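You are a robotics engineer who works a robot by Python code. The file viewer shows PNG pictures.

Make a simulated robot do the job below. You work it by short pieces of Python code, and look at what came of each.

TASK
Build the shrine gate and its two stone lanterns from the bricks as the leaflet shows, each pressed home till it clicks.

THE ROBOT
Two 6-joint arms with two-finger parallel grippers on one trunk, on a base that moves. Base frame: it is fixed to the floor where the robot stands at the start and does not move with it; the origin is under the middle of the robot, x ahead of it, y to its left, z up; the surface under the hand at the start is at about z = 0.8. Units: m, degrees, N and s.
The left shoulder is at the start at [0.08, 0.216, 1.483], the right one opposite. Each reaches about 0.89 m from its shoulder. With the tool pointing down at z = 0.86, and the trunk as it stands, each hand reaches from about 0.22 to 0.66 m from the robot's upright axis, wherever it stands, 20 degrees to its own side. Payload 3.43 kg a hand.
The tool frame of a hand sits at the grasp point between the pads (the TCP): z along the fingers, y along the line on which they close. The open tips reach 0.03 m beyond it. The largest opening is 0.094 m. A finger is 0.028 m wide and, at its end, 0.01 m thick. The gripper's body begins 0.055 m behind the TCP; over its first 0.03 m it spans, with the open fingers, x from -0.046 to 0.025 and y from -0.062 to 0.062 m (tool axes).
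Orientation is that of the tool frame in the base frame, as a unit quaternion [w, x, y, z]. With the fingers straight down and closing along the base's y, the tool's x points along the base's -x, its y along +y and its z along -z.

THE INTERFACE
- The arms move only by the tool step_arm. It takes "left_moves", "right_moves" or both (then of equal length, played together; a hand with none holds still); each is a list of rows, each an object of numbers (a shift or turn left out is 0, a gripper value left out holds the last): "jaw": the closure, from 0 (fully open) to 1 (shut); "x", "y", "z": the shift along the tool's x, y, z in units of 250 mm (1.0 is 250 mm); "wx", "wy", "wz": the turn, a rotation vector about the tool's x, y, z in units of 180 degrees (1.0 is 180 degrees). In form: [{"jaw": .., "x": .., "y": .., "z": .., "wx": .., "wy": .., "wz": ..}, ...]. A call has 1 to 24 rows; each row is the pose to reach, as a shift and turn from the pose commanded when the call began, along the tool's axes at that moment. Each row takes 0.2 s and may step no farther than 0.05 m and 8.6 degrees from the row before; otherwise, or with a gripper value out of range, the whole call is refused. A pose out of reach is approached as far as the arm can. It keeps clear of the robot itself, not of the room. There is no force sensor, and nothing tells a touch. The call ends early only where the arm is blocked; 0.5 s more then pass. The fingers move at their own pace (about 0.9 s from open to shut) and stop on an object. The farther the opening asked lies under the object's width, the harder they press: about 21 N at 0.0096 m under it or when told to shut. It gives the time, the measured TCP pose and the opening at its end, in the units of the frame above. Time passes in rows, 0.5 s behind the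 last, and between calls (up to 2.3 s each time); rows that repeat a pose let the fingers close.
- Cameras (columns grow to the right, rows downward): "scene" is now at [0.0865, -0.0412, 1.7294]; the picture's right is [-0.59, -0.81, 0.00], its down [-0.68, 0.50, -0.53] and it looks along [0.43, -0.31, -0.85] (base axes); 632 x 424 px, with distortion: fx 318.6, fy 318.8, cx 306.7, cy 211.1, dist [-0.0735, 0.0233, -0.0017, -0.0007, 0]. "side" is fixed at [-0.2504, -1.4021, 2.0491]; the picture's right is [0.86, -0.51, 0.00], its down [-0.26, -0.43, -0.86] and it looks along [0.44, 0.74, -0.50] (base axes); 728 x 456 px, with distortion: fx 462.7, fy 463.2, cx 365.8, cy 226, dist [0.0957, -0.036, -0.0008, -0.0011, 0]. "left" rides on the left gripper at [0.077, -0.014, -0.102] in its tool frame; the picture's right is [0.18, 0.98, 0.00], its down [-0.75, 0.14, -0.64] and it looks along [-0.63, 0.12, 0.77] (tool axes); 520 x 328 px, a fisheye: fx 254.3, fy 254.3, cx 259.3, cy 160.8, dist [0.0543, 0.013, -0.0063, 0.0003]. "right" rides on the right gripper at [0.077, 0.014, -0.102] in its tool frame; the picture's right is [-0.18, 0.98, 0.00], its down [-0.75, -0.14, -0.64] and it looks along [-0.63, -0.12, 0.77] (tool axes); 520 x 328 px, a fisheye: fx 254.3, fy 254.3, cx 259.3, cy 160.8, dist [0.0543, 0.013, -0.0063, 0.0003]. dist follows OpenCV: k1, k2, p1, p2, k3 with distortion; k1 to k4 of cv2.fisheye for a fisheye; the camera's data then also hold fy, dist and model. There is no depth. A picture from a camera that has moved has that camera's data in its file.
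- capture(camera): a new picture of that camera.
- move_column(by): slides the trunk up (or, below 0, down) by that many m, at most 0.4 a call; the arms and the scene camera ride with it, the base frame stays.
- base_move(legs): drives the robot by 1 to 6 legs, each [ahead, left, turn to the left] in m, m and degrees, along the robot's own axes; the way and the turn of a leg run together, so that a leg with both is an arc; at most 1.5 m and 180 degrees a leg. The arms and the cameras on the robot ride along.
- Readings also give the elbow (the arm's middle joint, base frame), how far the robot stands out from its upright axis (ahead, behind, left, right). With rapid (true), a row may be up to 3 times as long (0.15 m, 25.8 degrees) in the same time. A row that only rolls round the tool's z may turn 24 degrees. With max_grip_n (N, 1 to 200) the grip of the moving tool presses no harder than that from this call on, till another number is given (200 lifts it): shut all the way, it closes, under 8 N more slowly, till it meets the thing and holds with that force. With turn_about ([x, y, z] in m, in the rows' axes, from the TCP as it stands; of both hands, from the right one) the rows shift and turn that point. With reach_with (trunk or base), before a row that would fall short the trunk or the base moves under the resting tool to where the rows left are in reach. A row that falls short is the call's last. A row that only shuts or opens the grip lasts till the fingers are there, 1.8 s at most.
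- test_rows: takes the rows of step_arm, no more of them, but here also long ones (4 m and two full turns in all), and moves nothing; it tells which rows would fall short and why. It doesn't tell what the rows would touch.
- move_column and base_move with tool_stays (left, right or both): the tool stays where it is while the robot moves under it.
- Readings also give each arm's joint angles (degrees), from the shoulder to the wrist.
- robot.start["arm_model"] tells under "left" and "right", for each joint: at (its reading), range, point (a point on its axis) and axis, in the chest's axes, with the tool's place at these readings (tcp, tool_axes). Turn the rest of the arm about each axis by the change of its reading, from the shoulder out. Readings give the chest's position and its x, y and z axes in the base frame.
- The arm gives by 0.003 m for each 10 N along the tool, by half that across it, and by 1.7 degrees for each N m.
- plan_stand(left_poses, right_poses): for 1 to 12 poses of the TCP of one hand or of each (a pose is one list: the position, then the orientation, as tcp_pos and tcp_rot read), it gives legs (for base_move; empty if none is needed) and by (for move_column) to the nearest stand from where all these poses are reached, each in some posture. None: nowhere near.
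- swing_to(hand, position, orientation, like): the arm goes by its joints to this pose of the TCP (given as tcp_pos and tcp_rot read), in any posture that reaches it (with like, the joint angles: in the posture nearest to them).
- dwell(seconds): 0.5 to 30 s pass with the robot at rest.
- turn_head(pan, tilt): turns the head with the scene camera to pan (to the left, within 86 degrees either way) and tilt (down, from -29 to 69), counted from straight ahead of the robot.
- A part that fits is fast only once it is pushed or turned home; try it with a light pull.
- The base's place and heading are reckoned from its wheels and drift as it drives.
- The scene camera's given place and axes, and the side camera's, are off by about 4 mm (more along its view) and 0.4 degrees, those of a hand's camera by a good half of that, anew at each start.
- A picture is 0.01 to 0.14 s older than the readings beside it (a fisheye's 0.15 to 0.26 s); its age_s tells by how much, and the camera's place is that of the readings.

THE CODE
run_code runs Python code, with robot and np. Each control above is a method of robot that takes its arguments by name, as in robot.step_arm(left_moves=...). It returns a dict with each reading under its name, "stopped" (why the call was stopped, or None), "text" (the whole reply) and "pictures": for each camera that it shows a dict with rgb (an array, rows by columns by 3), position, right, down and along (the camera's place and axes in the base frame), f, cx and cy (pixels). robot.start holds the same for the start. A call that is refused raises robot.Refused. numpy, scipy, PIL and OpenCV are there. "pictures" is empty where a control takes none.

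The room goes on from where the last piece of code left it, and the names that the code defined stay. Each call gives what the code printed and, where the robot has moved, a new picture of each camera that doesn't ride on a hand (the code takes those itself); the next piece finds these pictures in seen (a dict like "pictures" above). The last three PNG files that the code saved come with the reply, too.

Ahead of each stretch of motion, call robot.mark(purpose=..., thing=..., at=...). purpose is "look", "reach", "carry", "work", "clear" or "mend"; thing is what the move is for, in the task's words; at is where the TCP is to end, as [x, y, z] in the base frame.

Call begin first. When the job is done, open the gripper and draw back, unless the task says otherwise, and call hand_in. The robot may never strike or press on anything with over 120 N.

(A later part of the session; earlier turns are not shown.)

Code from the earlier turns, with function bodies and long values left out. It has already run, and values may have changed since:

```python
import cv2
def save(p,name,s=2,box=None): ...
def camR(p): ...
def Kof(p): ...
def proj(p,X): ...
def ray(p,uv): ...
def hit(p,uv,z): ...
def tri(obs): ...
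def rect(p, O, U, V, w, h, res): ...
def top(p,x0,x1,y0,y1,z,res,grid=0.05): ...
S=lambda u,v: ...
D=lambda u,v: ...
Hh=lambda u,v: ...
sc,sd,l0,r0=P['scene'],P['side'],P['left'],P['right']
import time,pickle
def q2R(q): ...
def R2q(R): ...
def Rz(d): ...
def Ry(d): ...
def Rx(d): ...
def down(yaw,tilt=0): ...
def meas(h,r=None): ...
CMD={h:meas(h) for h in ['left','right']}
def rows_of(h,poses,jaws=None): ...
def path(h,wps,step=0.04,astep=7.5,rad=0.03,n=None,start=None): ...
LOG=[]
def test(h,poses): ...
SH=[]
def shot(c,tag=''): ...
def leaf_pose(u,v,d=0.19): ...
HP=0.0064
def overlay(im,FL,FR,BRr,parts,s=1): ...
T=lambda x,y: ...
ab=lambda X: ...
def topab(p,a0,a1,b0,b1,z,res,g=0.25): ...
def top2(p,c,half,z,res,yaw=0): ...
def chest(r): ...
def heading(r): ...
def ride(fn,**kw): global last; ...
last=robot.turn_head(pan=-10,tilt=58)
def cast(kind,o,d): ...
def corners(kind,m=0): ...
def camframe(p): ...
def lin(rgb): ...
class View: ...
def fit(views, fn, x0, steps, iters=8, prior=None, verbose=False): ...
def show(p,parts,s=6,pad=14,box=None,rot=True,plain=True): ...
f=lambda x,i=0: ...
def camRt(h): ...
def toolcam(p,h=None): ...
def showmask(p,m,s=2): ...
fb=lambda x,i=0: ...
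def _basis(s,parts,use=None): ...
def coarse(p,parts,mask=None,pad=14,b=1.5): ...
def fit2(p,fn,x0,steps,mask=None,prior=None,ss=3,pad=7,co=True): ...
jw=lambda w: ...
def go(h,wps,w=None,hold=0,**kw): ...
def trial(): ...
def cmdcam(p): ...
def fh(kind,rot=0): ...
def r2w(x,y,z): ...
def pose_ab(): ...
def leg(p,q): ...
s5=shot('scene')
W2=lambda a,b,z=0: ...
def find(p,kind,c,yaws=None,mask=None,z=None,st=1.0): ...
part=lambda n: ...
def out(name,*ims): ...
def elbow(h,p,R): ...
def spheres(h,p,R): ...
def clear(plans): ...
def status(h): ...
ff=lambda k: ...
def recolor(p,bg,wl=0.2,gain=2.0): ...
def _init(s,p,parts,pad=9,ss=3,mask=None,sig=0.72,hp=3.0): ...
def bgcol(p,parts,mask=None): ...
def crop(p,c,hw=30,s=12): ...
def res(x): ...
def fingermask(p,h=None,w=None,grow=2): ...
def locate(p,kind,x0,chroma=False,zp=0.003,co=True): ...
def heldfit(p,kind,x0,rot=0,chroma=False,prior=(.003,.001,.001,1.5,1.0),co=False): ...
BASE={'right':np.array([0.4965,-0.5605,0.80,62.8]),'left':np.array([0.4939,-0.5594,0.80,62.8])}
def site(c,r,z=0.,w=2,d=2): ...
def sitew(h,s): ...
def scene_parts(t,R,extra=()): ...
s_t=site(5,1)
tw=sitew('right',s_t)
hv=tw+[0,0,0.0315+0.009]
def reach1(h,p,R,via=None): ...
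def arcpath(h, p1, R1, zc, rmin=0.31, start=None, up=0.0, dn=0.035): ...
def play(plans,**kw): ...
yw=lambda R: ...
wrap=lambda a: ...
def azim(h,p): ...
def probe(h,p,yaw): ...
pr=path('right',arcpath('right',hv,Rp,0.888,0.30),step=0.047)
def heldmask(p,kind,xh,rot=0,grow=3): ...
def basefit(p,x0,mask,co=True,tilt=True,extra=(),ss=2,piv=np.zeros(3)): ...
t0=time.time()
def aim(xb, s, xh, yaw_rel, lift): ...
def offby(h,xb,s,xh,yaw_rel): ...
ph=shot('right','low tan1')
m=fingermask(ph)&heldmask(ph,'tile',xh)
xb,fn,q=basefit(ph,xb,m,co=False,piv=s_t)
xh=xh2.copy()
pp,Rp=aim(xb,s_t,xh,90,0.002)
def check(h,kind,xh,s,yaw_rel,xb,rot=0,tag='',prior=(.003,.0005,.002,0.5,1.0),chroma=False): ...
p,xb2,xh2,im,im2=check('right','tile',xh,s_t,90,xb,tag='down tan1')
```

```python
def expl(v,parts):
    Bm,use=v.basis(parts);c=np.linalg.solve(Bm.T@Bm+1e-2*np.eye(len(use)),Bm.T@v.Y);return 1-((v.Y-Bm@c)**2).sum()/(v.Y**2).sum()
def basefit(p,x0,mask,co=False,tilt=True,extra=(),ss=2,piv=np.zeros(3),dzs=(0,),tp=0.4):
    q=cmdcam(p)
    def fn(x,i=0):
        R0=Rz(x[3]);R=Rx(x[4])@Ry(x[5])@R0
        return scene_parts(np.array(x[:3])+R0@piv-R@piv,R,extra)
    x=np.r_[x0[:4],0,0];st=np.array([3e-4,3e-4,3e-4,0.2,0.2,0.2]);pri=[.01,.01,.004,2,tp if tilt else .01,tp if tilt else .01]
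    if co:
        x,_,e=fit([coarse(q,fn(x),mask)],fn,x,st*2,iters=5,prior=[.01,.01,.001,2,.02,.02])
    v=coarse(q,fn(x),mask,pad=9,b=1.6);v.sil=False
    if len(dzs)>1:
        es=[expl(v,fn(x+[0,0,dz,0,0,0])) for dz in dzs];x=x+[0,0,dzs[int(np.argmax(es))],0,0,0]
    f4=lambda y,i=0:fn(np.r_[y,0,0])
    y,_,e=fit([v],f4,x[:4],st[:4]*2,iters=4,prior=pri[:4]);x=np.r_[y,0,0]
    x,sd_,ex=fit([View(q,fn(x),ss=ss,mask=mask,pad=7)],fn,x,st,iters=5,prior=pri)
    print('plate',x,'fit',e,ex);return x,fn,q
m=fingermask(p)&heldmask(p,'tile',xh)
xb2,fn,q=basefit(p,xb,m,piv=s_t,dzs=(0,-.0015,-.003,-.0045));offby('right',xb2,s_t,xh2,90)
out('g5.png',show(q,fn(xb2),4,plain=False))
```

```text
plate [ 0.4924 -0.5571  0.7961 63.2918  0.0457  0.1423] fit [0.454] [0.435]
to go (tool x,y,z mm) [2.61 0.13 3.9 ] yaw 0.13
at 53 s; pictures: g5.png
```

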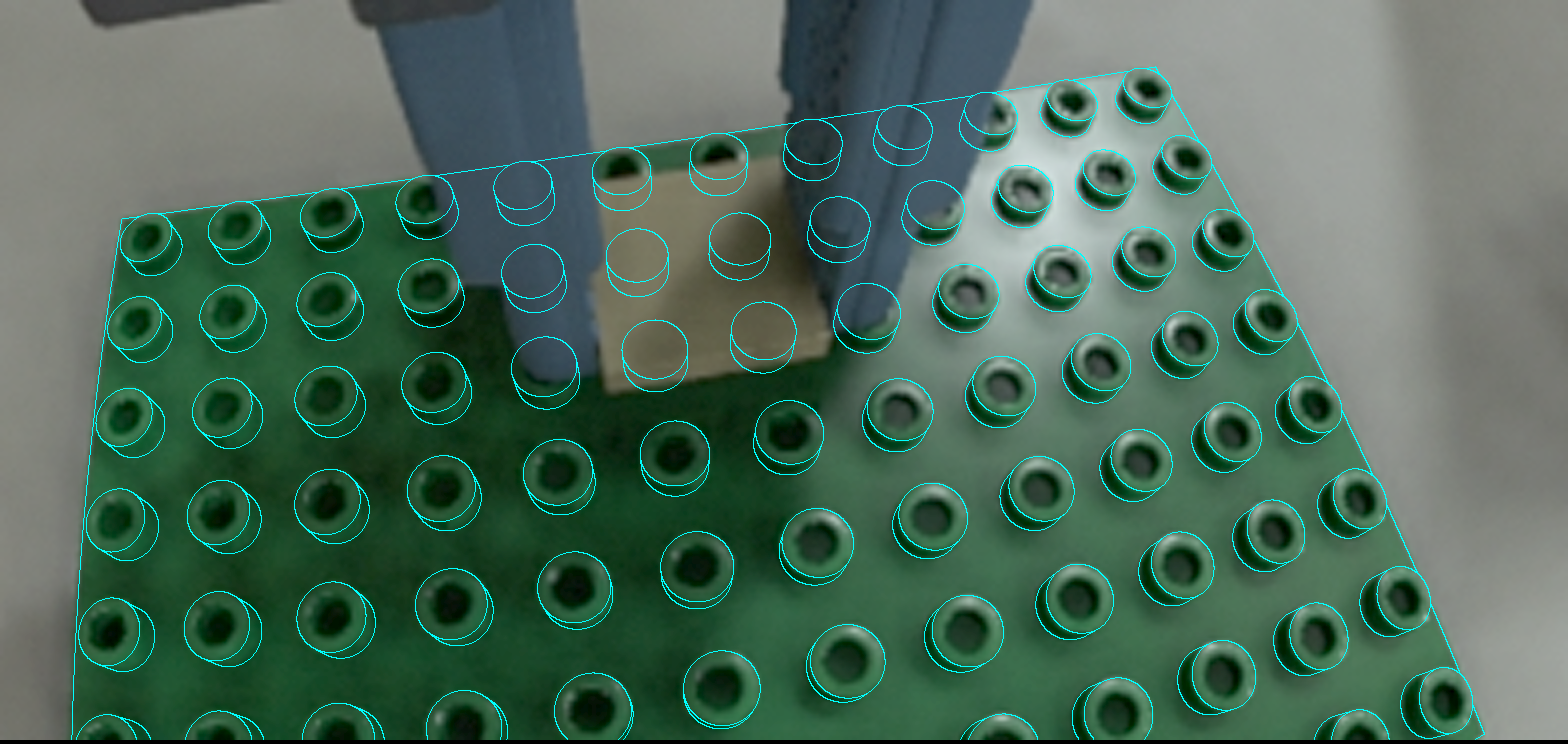

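```python
s6=shot('scene');sdn=shot('side')
def cr(p,box,s): return cv2.resize(p['rgb'][box[1]:box[3],box[0]:box[2]],None,fx=s,fy=s,interpolation=cv2.INTER_CUBIC)
box=(240,190,340,265)
a,b=cr(s5,box,9),cr(s6,box,9)
box=(385,345,460,415);c,d=cr(sd,box,12),cr(sdn,box,12)
out('g6.png',np.hstack([a,b]),np.hstack([c,d]))
pa,pb=[s for s in SH if s['tag']=='low tan1'][-1],p
ia,ib=[rect(cmdcam(x),[0.60,-0.30,0.80],[0,-1,0],[-1,0,0],0.45,0.35,0.0005) for x in(pa,pb)]
out('g7.png',np.hstack([ia,ib]),np.dstack([ia.mean(2),ib.mean(2),ib.mean(2)]).astype(np.uint8))
for l in LOG[-3:]: print(l['right_tcp_pos'],l['right_tcp_rot'],l['right_elbow'],l['right_joint angles'],l['chest position'],l['robot x, y, heading'])
for s_ in SH[-6:]: print(s_['cam'],s_['tag'],s_['position'],s_['age_s'])
```

```text
[0.4698, -0.5517, 0.8482] [0.0, 0.972, -0.237, -0.001] [0.7723, -0.4655, 1.1141] [-17.0, 33.5, 0.0, 52.4, -0.1, -85.8, 43.4] [1.0706, -0.618, 1.3945] [1.0714, -0.6187, 179.1]
[0.4629, -0.5459, 0.8457] [0.0, 0.972, -0.233, -0.001] [0.7673, -0.4643, 1.1188] [-16.2, 35.0, 0.0, 49.1, -0.1, -84.1, 42.1] [1.07, -0.6183, 1.3945] [1.0713, -0.6188, 179.1]
[0.4613, -0.5443, 0.8426] [0.0, 0.973, -0.232, -0.001] [0.7572, -0.4668, 1.1229] [-16.1, 35.8, 0.0, 47.1, 0.0, -82.8, 42.0] [1.0713, -0.6173, 1.3945] [1.0713, -0.6188, 179.1]
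right hover place tan1 [ 0.8358 -0.262   0.995 ] 0.168
right hover place tan1 [ 0.5334 -0.5978  0.9502] 0.178
right low tan1 [ 0.5257 -0.5922  0.947 ] 0.163
right down tan1 [ 0.5239 -0.5926  0.9445] 0.166
scene  [ 0.9727 -0.6041  1.6421] 0.021
side  [-0.2504 -1.4021  2.0491] 0.03
at 53 s; pictures: g6.png, g7.png
```

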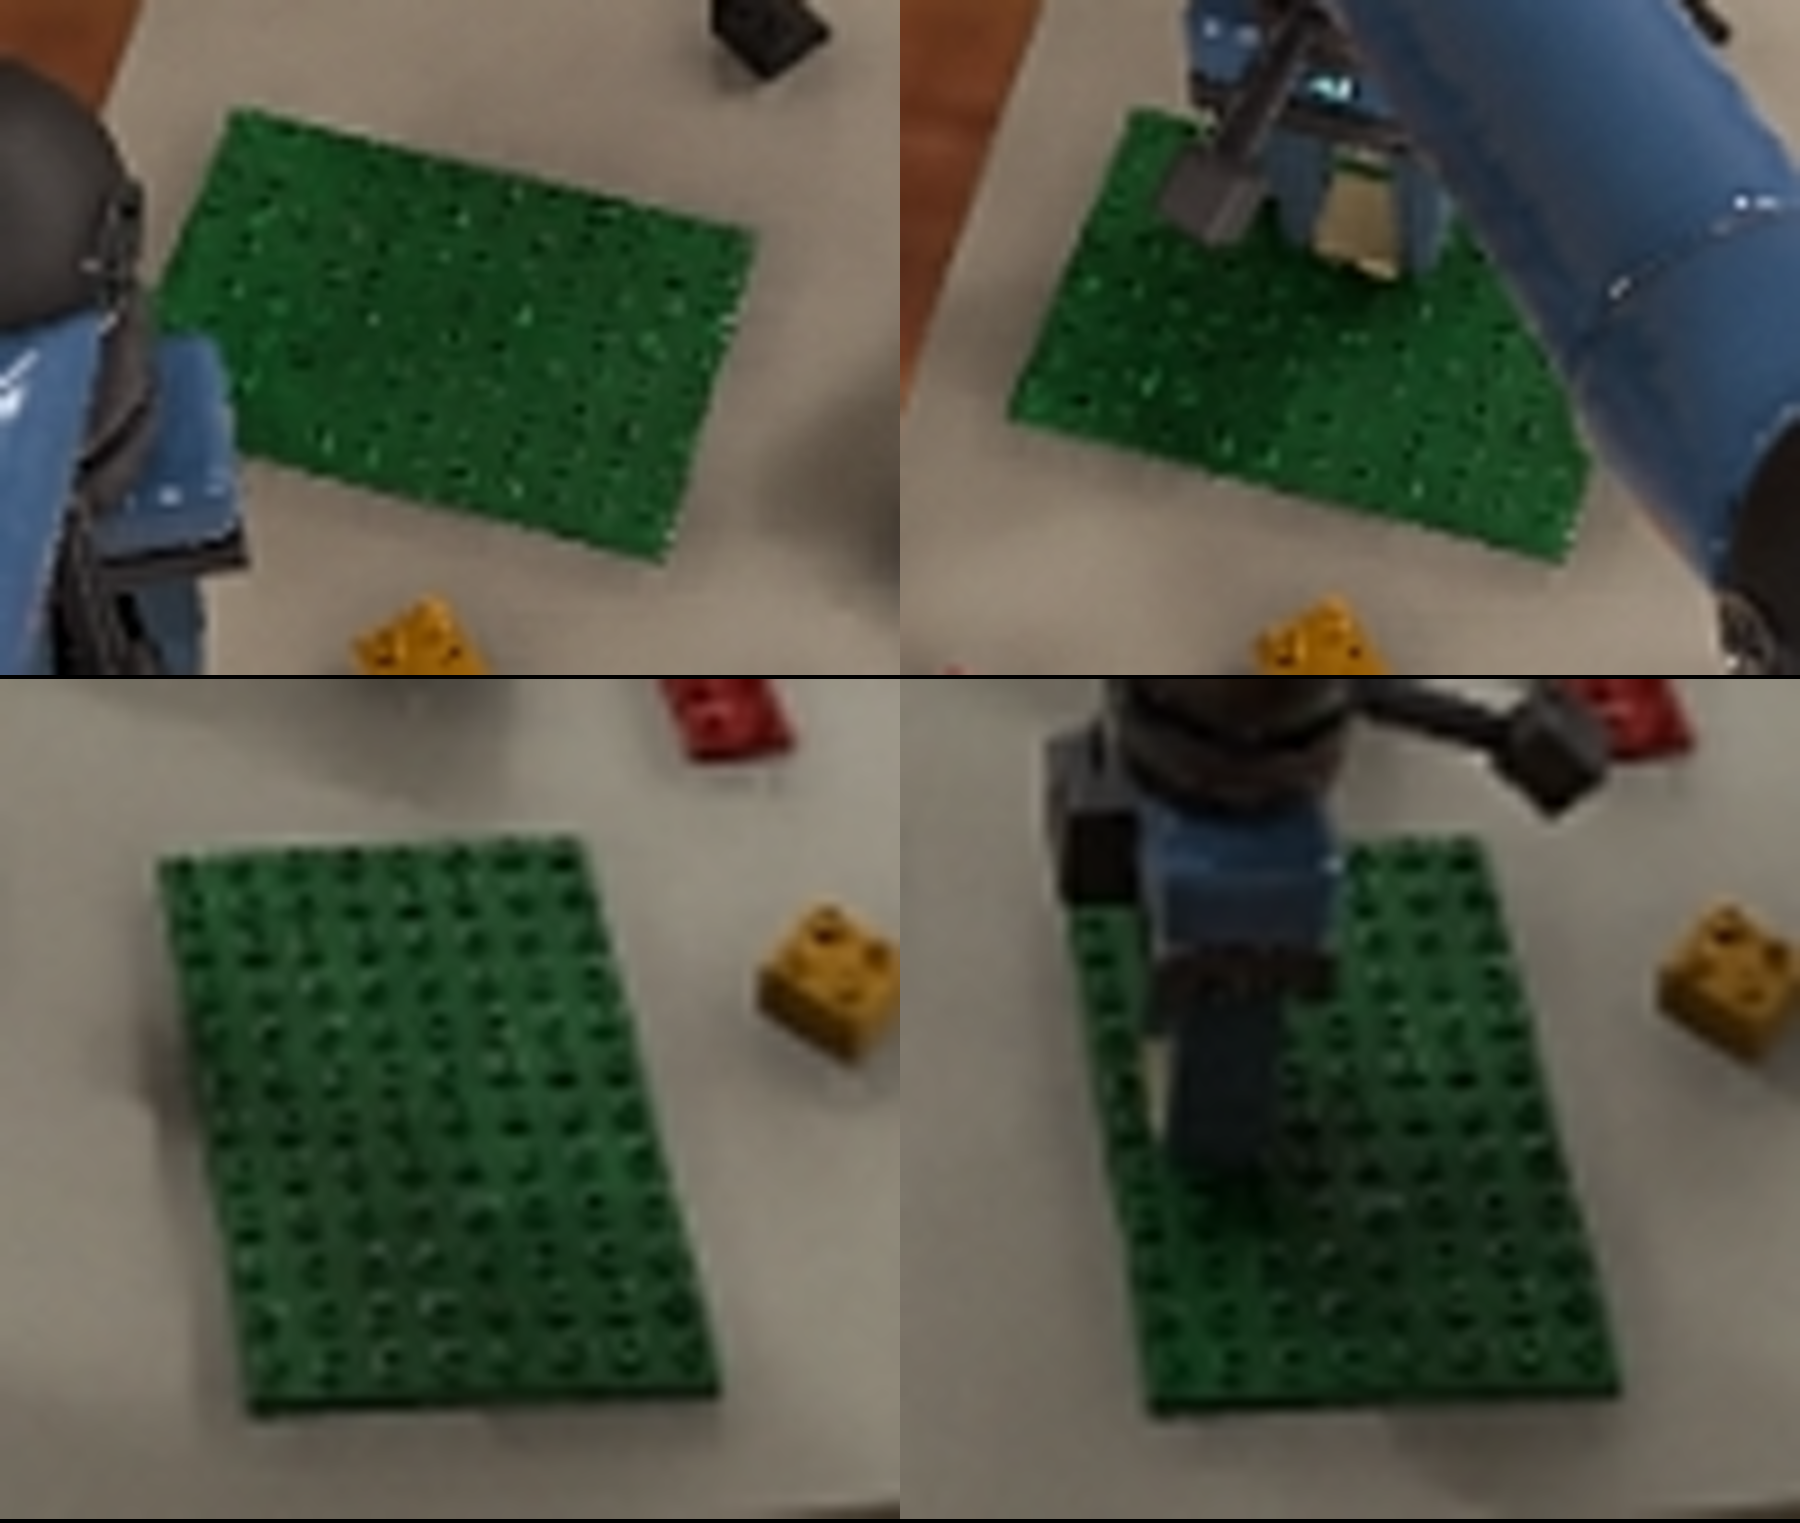

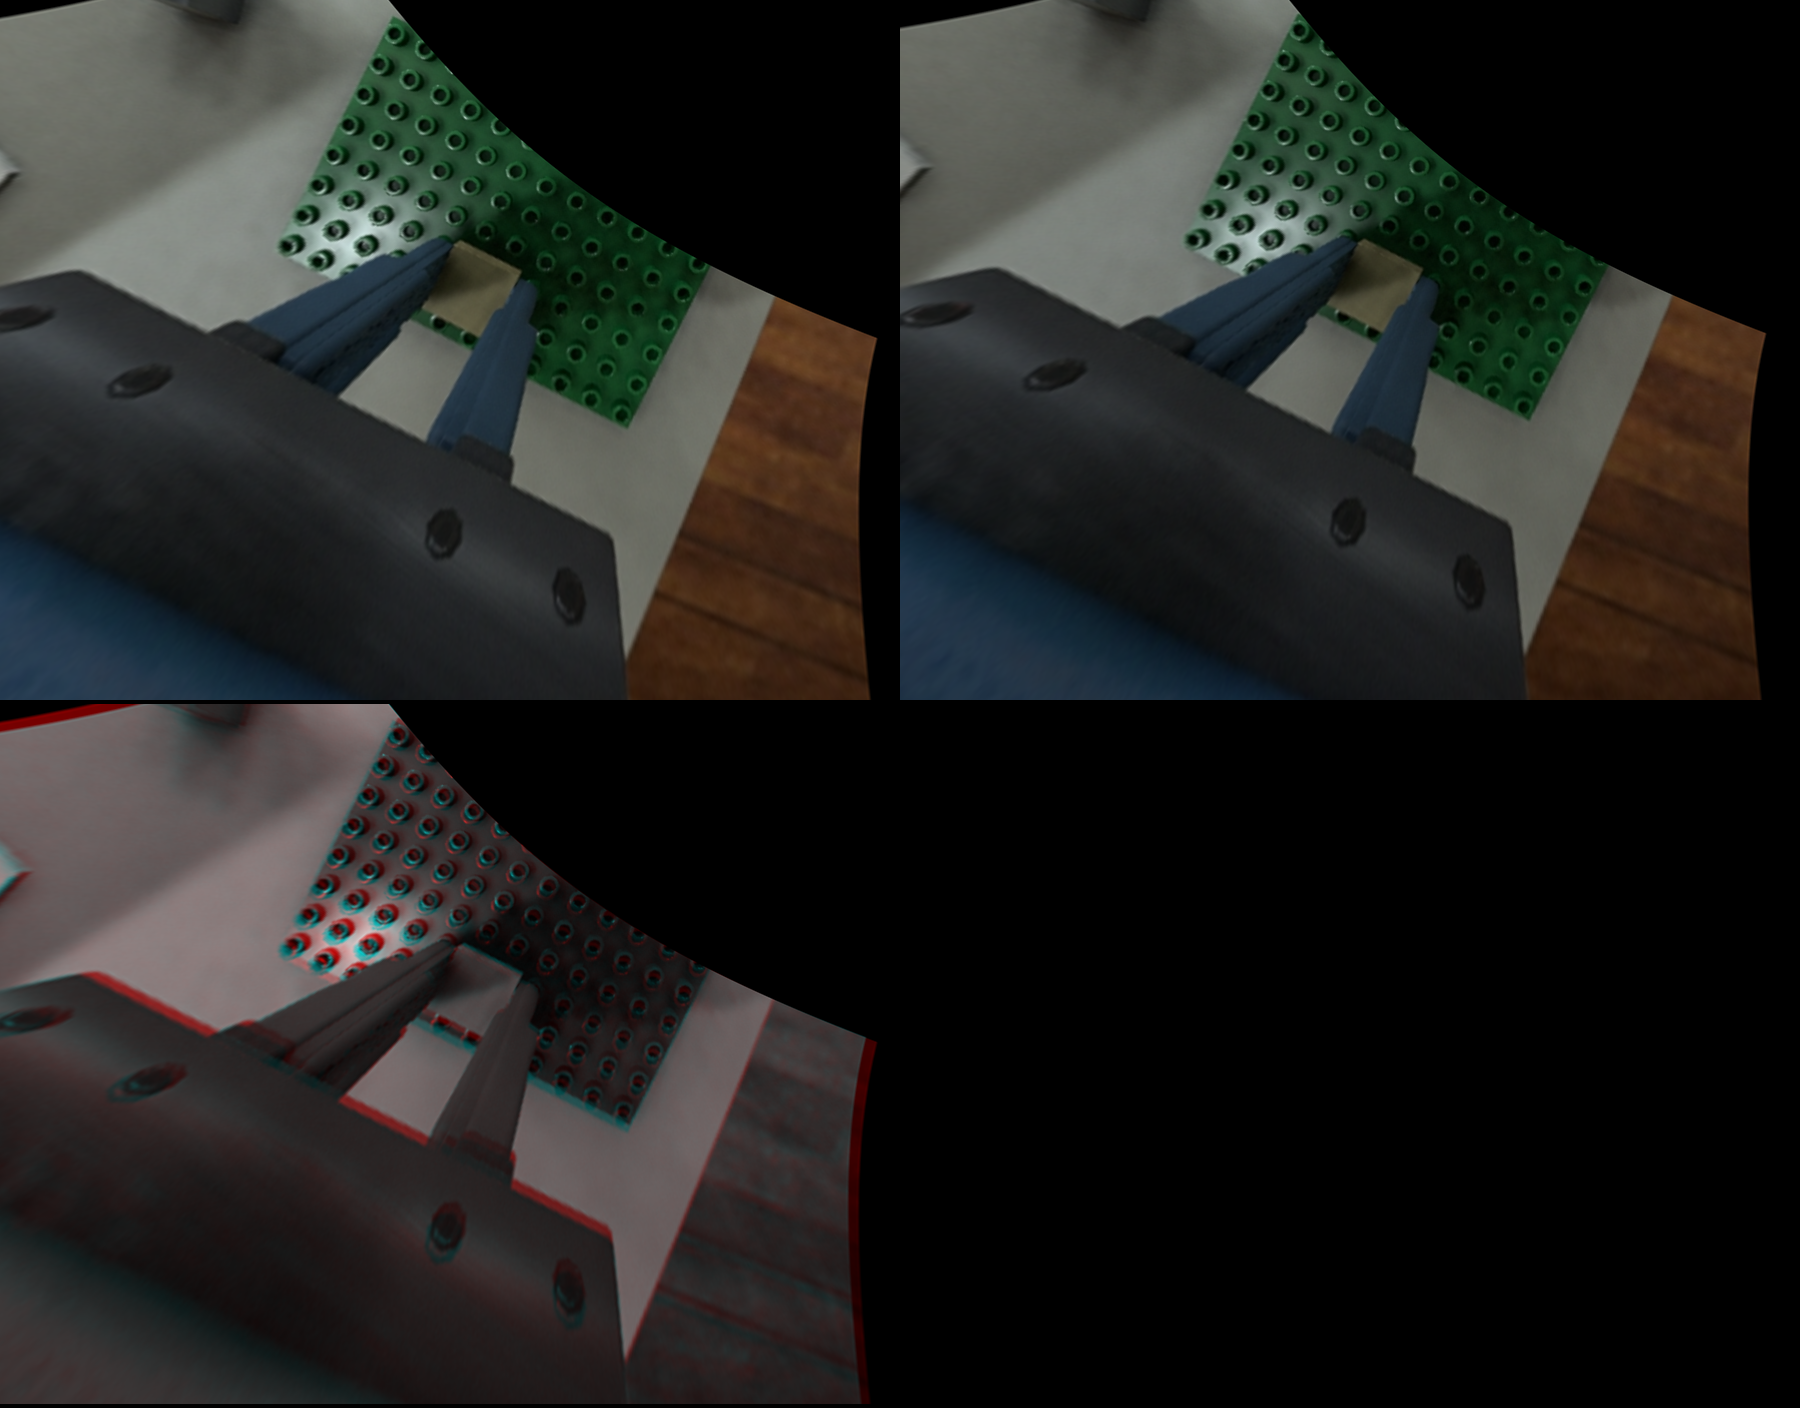

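```python
robot.mark(purpose='mend',thing='tan tile',at=list(map(float,pp)))
play({'right':([(pp+[0,0,0.0025],Rp),(pp+[0,0,0.0038],Rp)],None)})
p,xb3,xh2,im,im2=check('right','tile',xh,s_t,90,xb,tag='up tan1')
```

```text
right tcp [ 0.461  -0.5427  0.8439] err mm [ 0.3 -1.8  2.5] deg [ 0.03  0.11 -0.12] w 0.031 j [-16.1, 35.5, 0.0, 48.0, -0.1, -83.5, 42.0] chest 1.3944 t 53.6
plate [ 0.4931 -0.558   0.799  63.2983 -0.0413  0.0194] fit [0.387] [0.424]
held mm [ 1.1955  0.0996 30.8363] deg [-0.1623  1.098 ] fit [0.565]
to go (tool x,y,z mm) [3.49 0.57 5.18] yaw 0.16
at 54 s; pictures: scene, side
```

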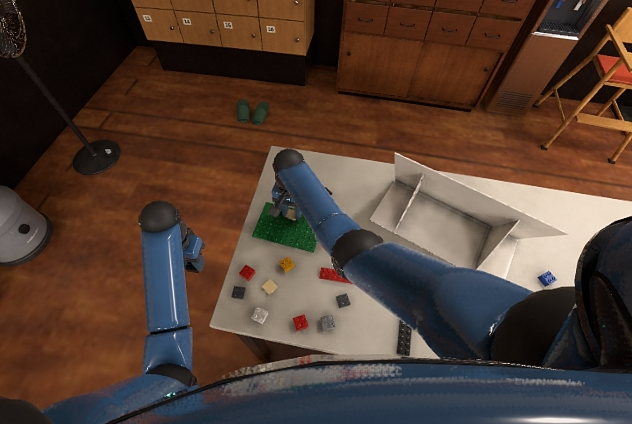

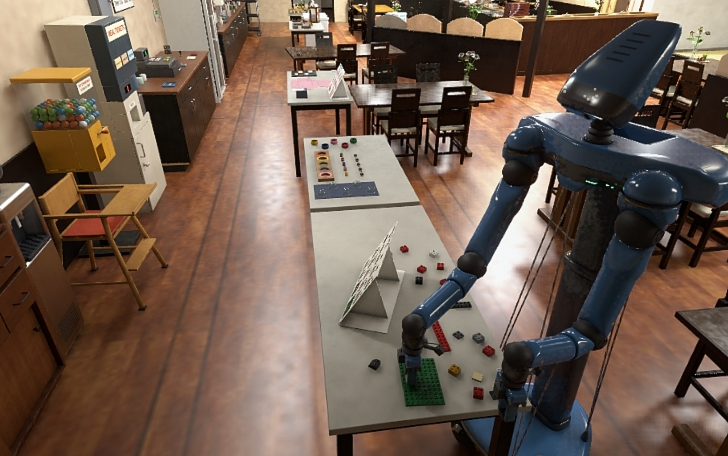

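```python
r=robot.capture(camera='right');print({k:v for k,v in r.items() if k!='pictures'},{k:v for k,v in r['pictures']['right'].items() if k!='rgb'})
p2,xb4,xh2,im,im2=check('right','tile',xh,s_t,90,xb3,tag='rest tan1')
print(np.abs(p2['rgb'].astype(int)-p['rgb']).mean(),p['position'],p2['position'])
print(last['text'])
out('g5.png',im,im2)
```

```text
{'stopped': None, 'text': 'taken', 'taken': ''} {'position': array([ 0.5233, -0.5923,  0.9465]), 'right': array([-0.6101, -0.7924,  0.0005]), 'down': array([-0.606 ,  0.467 ,  0.6439]), 'along': array([-0.5104,  0.3926, -0.7651]), 'f': 254.3, 'cx': 259.3, 'cy': 160.8, 'fy': 254.3, 'dist': array([ 0.0543,  0.013 , -0.0063,  0.0003]), 'model': 'fisheye', 'age_s': 0.185}
plate [ 0.4931 -0.558   0.799  63.3129  0.003   0.0722] fit [0.455] [0.428]
held mm [ 1.2005  0.1096 30.8234] deg [-0.1615  1.0261] fit [0.564]
to go (tool x,y,z mm) [3.49 0.55 5.17] yaw 0.17
1.0405644152595372 [ 0.5233 -0.5923  0.9465] [ 0.5233 -0.5923  0.9465]
clock: 53.6
left_tcp_pos: [0.5993, -0.8298, 0.8985]
left_tcp_rot: [0.002, 0.985, -0.172, 0.001]
left_grip_width: 0.0304
left_joint angles: [0.5, 5.9, 0.0, 102.4, -0.3, -108.4, -19.3]
left_elbow: [0.9111, -0.8314, 1.0386]
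right_tcp_pos: [0.461, -0.5427, 0.8439]
right_tcp_rot: [0.0, 0.973, -0.232, -0.001]
right_grip_width: 0.031
right_joint angles: [-16.1, 35.5, 0.0, 48.0, -0.1, -83.5, 42.0]
right_elbow: [0.7608, -0.4676, 1.1234]
right joints allow a turn about the tool's z of: [130.0, -210.0]
trunk travel left (down, up): [-0.724, 0.116]
robot x, y, heading: [1.0713, -0.6188, 179.1]
stands out: [0.659, 0.39, 0.345, 0.361]
chest position: [1.0708, -0.6172, 1.3944]
chest axes: [[-0.9998, 0.0182, -0.0001], [-0.0182, -0.9998, 0.0], [-0.0001, 0.0, 1.0]]
head pan, tilt: [-10.1, 57.9]
at 54 s; pictures: g5.png
```

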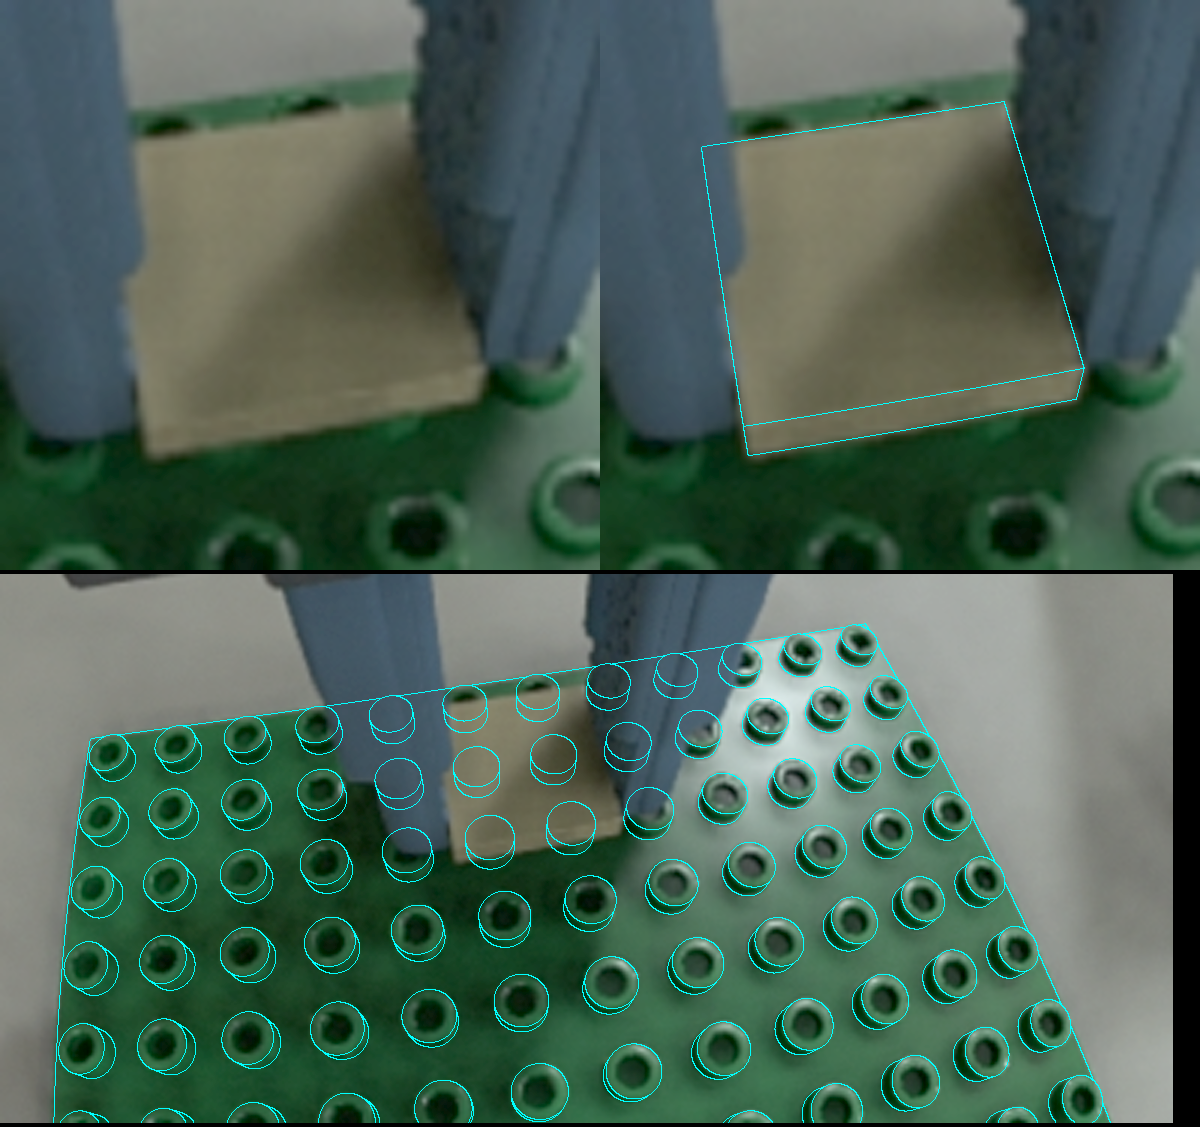

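```python
print(p['age_s'],p2['age_s'])
xb=xb4;xh=np.array([0.00105,0.0001,0.0310,0,0])
pp,Rp=aim(xb,s_t,xh,90,0.0058);print((pp-CMD['right'][0])*1000)
play({'right':([(pp,Rp)],None)})
pa=shot('right','a');pa2=shot('right','a2')
last=robot.dwell(seconds=0.5);status('right')
pb=shot('right','b')
for p in(pa,pa2,pb):
    m=fingermask(p)&heldmask(p,'tile',xh);x_,fn,q=basefit(p,xb,m,piv=s_t);print(p['age_s'],p['position']);offby('right',x_,s_t,xh,90)
```

```text
0.185 0.185
[ 3.0006 -2.1351  0.8037]
right tcp [ 0.4635 -0.546   0.8444] err mm [-0.2 -2.9  2.2] deg [ 0.03  0.11 -0.14] w 0.031 j [-16.4, 34.9, 0.0, 49.2, -0.1, -84.1, 42.3] chest 1.3946 t 54.1
right tcp [ 0.4632 -0.5458  0.8445] err mm [-0.5 -2.7  2.3] deg [ 0.14  0.09 -0.14] w 0.031 j [-16.4, 35.0, 0.0, 49.1, -0.1, -84.1, 42.3] chest 1.3946 t 54.6
plate [ 0.4939 -0.5585  0.7987 63.3129 -0.0072  0.0674] fit [0.468] [0.431]
0.153 [ 0.5262 -0.5937  0.9457]
to go (tool x,y,z mm) [0.88 0.1  6.11] yaw 0.0
plate [ 0.4939 -0.5585  0.7987 63.3136 -0.001   0.0672] fit [0.472] [0.436]
0.153 [ 0.5262 -0.5937  0.9457]
to go (tool x,y,z mm) [0.87 0.1  6.12] yaw 0.0
plate [ 0.4933 -0.558   0.7982 63.3159  0.0349  0.0965] fit [0.463] [0.422]
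0.164 [ 0.5258 -0.5936  0.9458]
to go (tool x,y,z mm) [ 0.17 -0.1   6.57] yaw 0.0
at 55 s; pictures: scene, side
```

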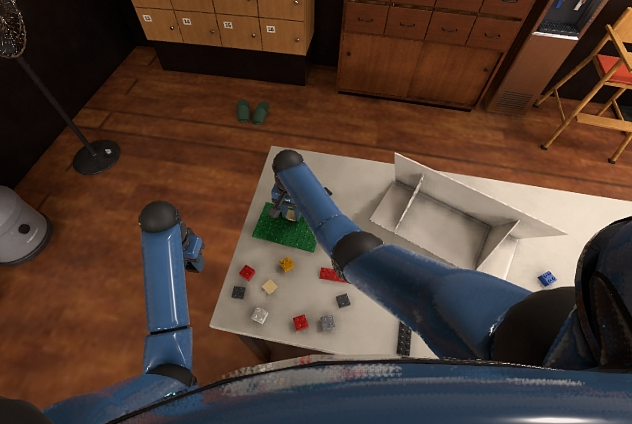

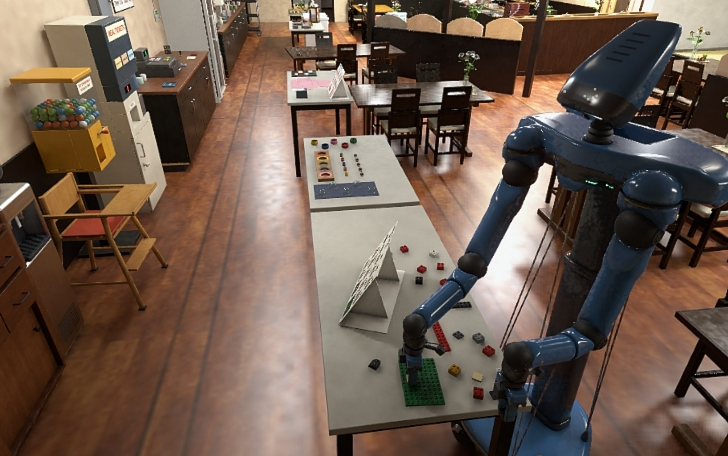

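```python
xb=x_.copy();BASE['right']=xb[:4].copy()
def settle(t=0.5):
    global last
    last=robot.dwell(seconds=t)
robot.mark(purpose='carry',thing='tan tile',at=list(map(float,aim(xb,s_t,xh,90,0.003)[0])))
pp,Rp=aim(xb,s_t,xh,90,0.002)
play({'right':([(pp+[0,0,0.002],Rp),(pp,Rp)],None)});settle()
p,xb2,xh2,im,im2=check('right','tile',xh,s_t,90,xb,tag='down tan1')
out('g5.png',im,im2)
```

```text
right tcp [ 0.4644 -0.5457  0.8405] err mm [ 0.6 -2.6  2.9] deg [ 0.14  0.09 -0.14] w 0.031 j [-16.4, 35.1, 0.0, 48.2, -0.1, -83.2, 42.3] chest 1.3947 t 55.2
plate [ 0.4936 -0.558   0.797  63.3591 -0.0538  0.0271] fit [0.472] [0.438]
held mm [ 1.0353  0.0852 31.0727] deg [-0.0457  0.5   ] fit [0.449]
to go (tool x,y,z mm) [ 0.32 -0.05  3.21] yaw 0.09
at 56 s; pictures: scene, side, g5.png
```

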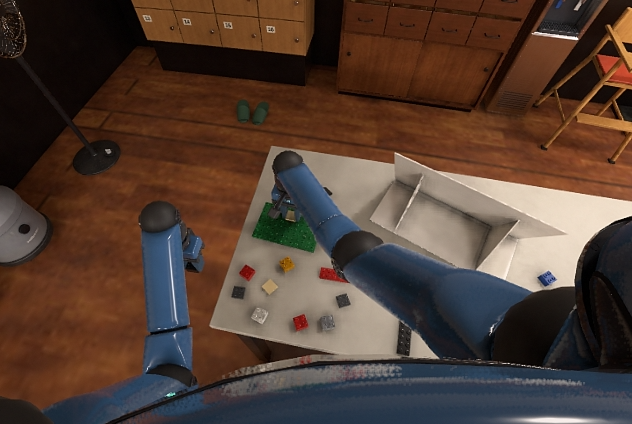

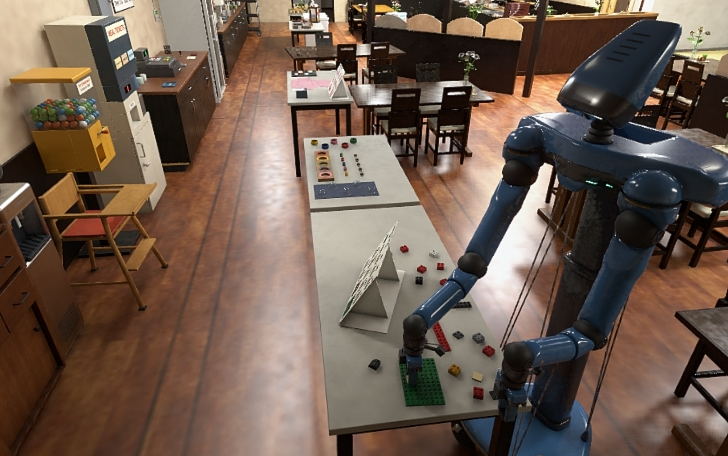

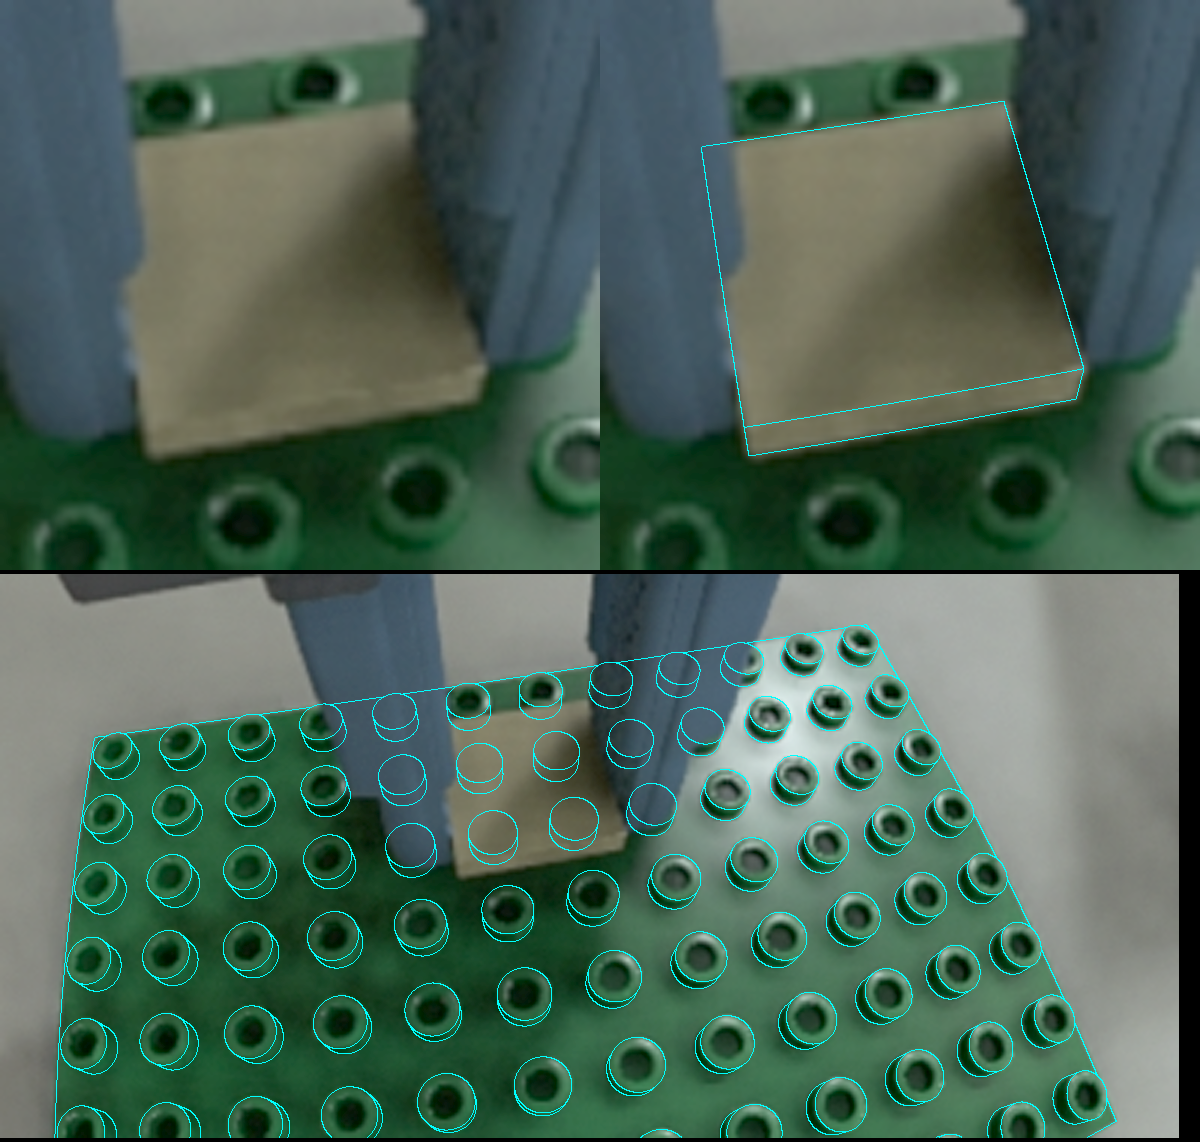

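```python
robot.mark(purpose='work',thing='tan tile',at=list(map(float,sitew('right',s_t)+[0,0,HP+0.03])))
c=pp+[0,0,0.0012]
top_=sitew('right',s_t)+[0,0,HP+0.03]
play({'right':([(c,Rp),(c+[0,0,0.006],Rp),(top_+[0,0,0.009],Rp)],[jw(0.040),None,None])})
p=shot('right','released tan1')
def seatfit(p,kind,s,yaw,xb,dz0=0.0,free=(.001,.001,.004,1,1,1),mask=None,chroma=False,extra=()):
    m=fingermask(p) if mask is None else mask
    mm=np.zeros(m.shape,np.uint8);q=cmdcam(p);Rb=Rz(xb[3])
    cv2.fillConvexPoly(mm,cv2.convexHull(proj(q,corners(kind)@(Rb@Rz(yaw)).T+xb[:3]+Rb@s+[0,0,dz0]).round().astype(np.int32)),1)
    xb2,fn,q=basefit(p,xb,m&(cv2.dilate(mm,np.ones((11,11),np.uint8))==0),piv=s,extra=extra)
    ps=fn(xb2);_,t,R=ps[0]
    f2=lambda x,i=0:ps+[(kind,t+R@(s+np.array(x[:3])),R@Rx(x[4])@Ry(x[5])@Rz(yaw+x[3]))]
    x0=[0,0,dz0,0,0,0];v=View(q,f2(x0)[-1:],ss=3,mask=m,pad=7)
    x,sd_,ex=fit([v],f2,x0,[2e-4,2e-4,2e-4,.5,.5,.5],iters=8,prior=free)
    print('seat mm',x[:3]*1000,'deg',x[3:],'fit',ex)
    uv=proj(q,corners(kind)@(R@Rz(yaw)).T+t+R@s);bx=[int(max(0,uv[:,0].min()-22)),int(max(0,uv[:,1].min()-22)),int(min(520,uv[:,0].max()+22)),int(uv[:,1].max()+22)]
    return x,xb2,show(q,f2(np.zeros(6)),7 if kind!='beam' else 3,box=bx)
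x,xb2,im=seatfit(p,'tile',s_t,0,xb,0.003)
out('g5.png',im)
```

```text
right tcp [ 0.4658 -0.5477  0.851 ] err mm [ 1.1 -4.1  1. ] deg [ 0.14  0.09 -0.14] w 0.0401 j [-16.5, 34.2, 0.0, 51.9, -0.1, -86.1, 42.4] chest 1.3946 t 56.9
plate [ 0.4932 -0.558   0.7979 63.3652 -0.0426  0.0305] fit [0.502] [0.449]
seat mm [-0.0655  0.1896  3.3963] deg [-0.2226 -0.729  -0.3642] fit [0.719]
at 57 s; pictures: scene, side, g5.png
```

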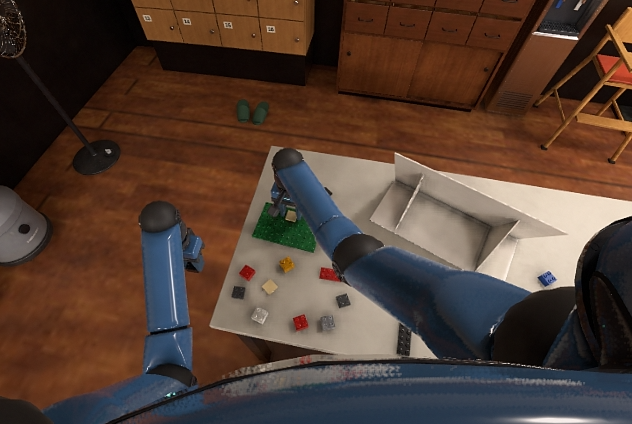

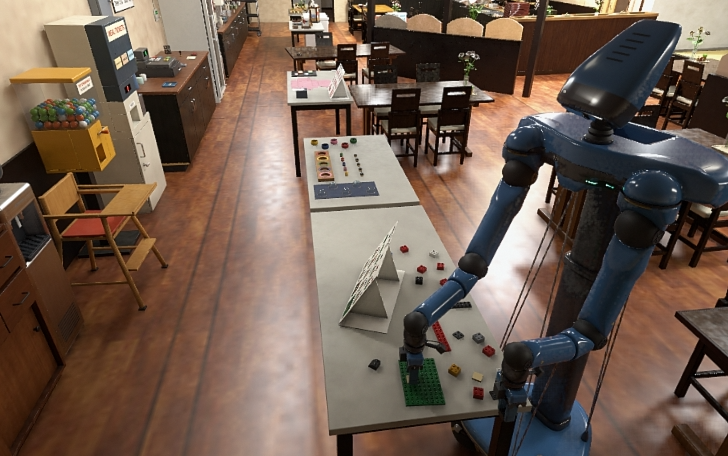

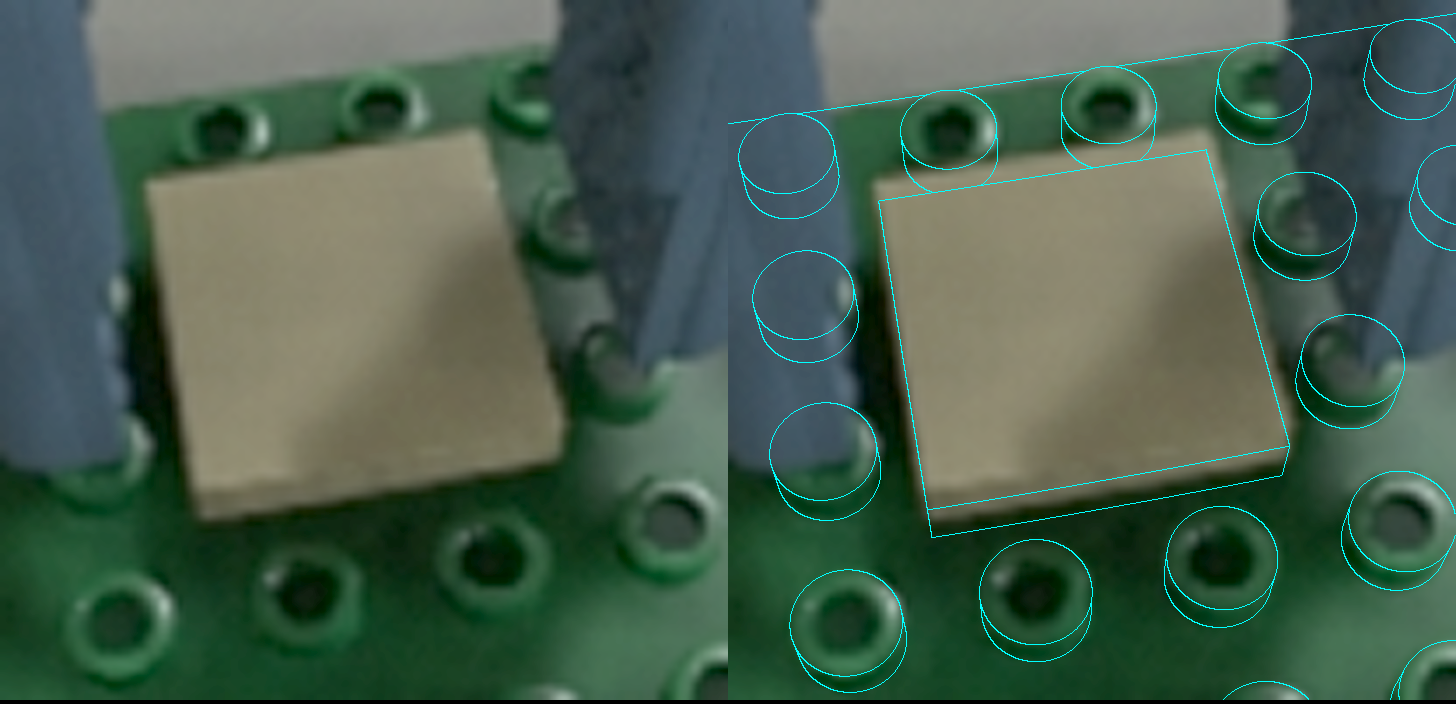

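```python
play({'right':([(top_+[0,0,0.009],Rp)]+[(top_+[0,0,dz],Rp) for dz in(0.004,0.0,-0.004,-0.007,-0.008)],[jw(0.005)]+[None]*5)})
print(last['text'][:200]);settle()
p=shot('right','press tan1')
m=fingermask(p)&heldmask(p,'tile',[0,0,0.0364,0,0],grow=8)
xb2,fn,q=basefit(p,xb,m,piv=s_t,dzs=(-.006,-.008,-.010,-.012))
print('tip above plate mm',(CMD['right'][0][2]-0.03-xb2[2]-HP)*1000)
ps=fn(xb2);_,t,R=ps[0]
out('g5.png',show(q,ps+[('tile',t+R@s_t,R)],7,box=(205,55,315,170)))
```

```text
right tcp [ 0.4657 -0.5454  0.842 ] err mm [ 1.  -1.8  9. ] deg [ 0.05  0.22 -0.14] w 0.0061 j [-16.4, 35.2, 0.0, 48.1, -0.1, -83.3, 42.3] chest 1.3955 t 59.0
clock: 59.0
left_tcp_pos: [0.6014, -0.8289, 0.8977]
left_tcp_rot: [0.003, 0.985, -0.172, 0.0]
left_grip_width: 0.0304
left_joint angles: [0.5, 5.9, 0.0, 102.3, -0.3, -108.3, -19.3]
left_elbow: [0.9102
plate [ 0.4927 -0.5589  0.7907 63.3848 -0.0416 -0.0039] fit [0.424] [0.401]
tip above plate mm 5.9414676649777896
at 59 s; pictures: scene, side, g5.png
```

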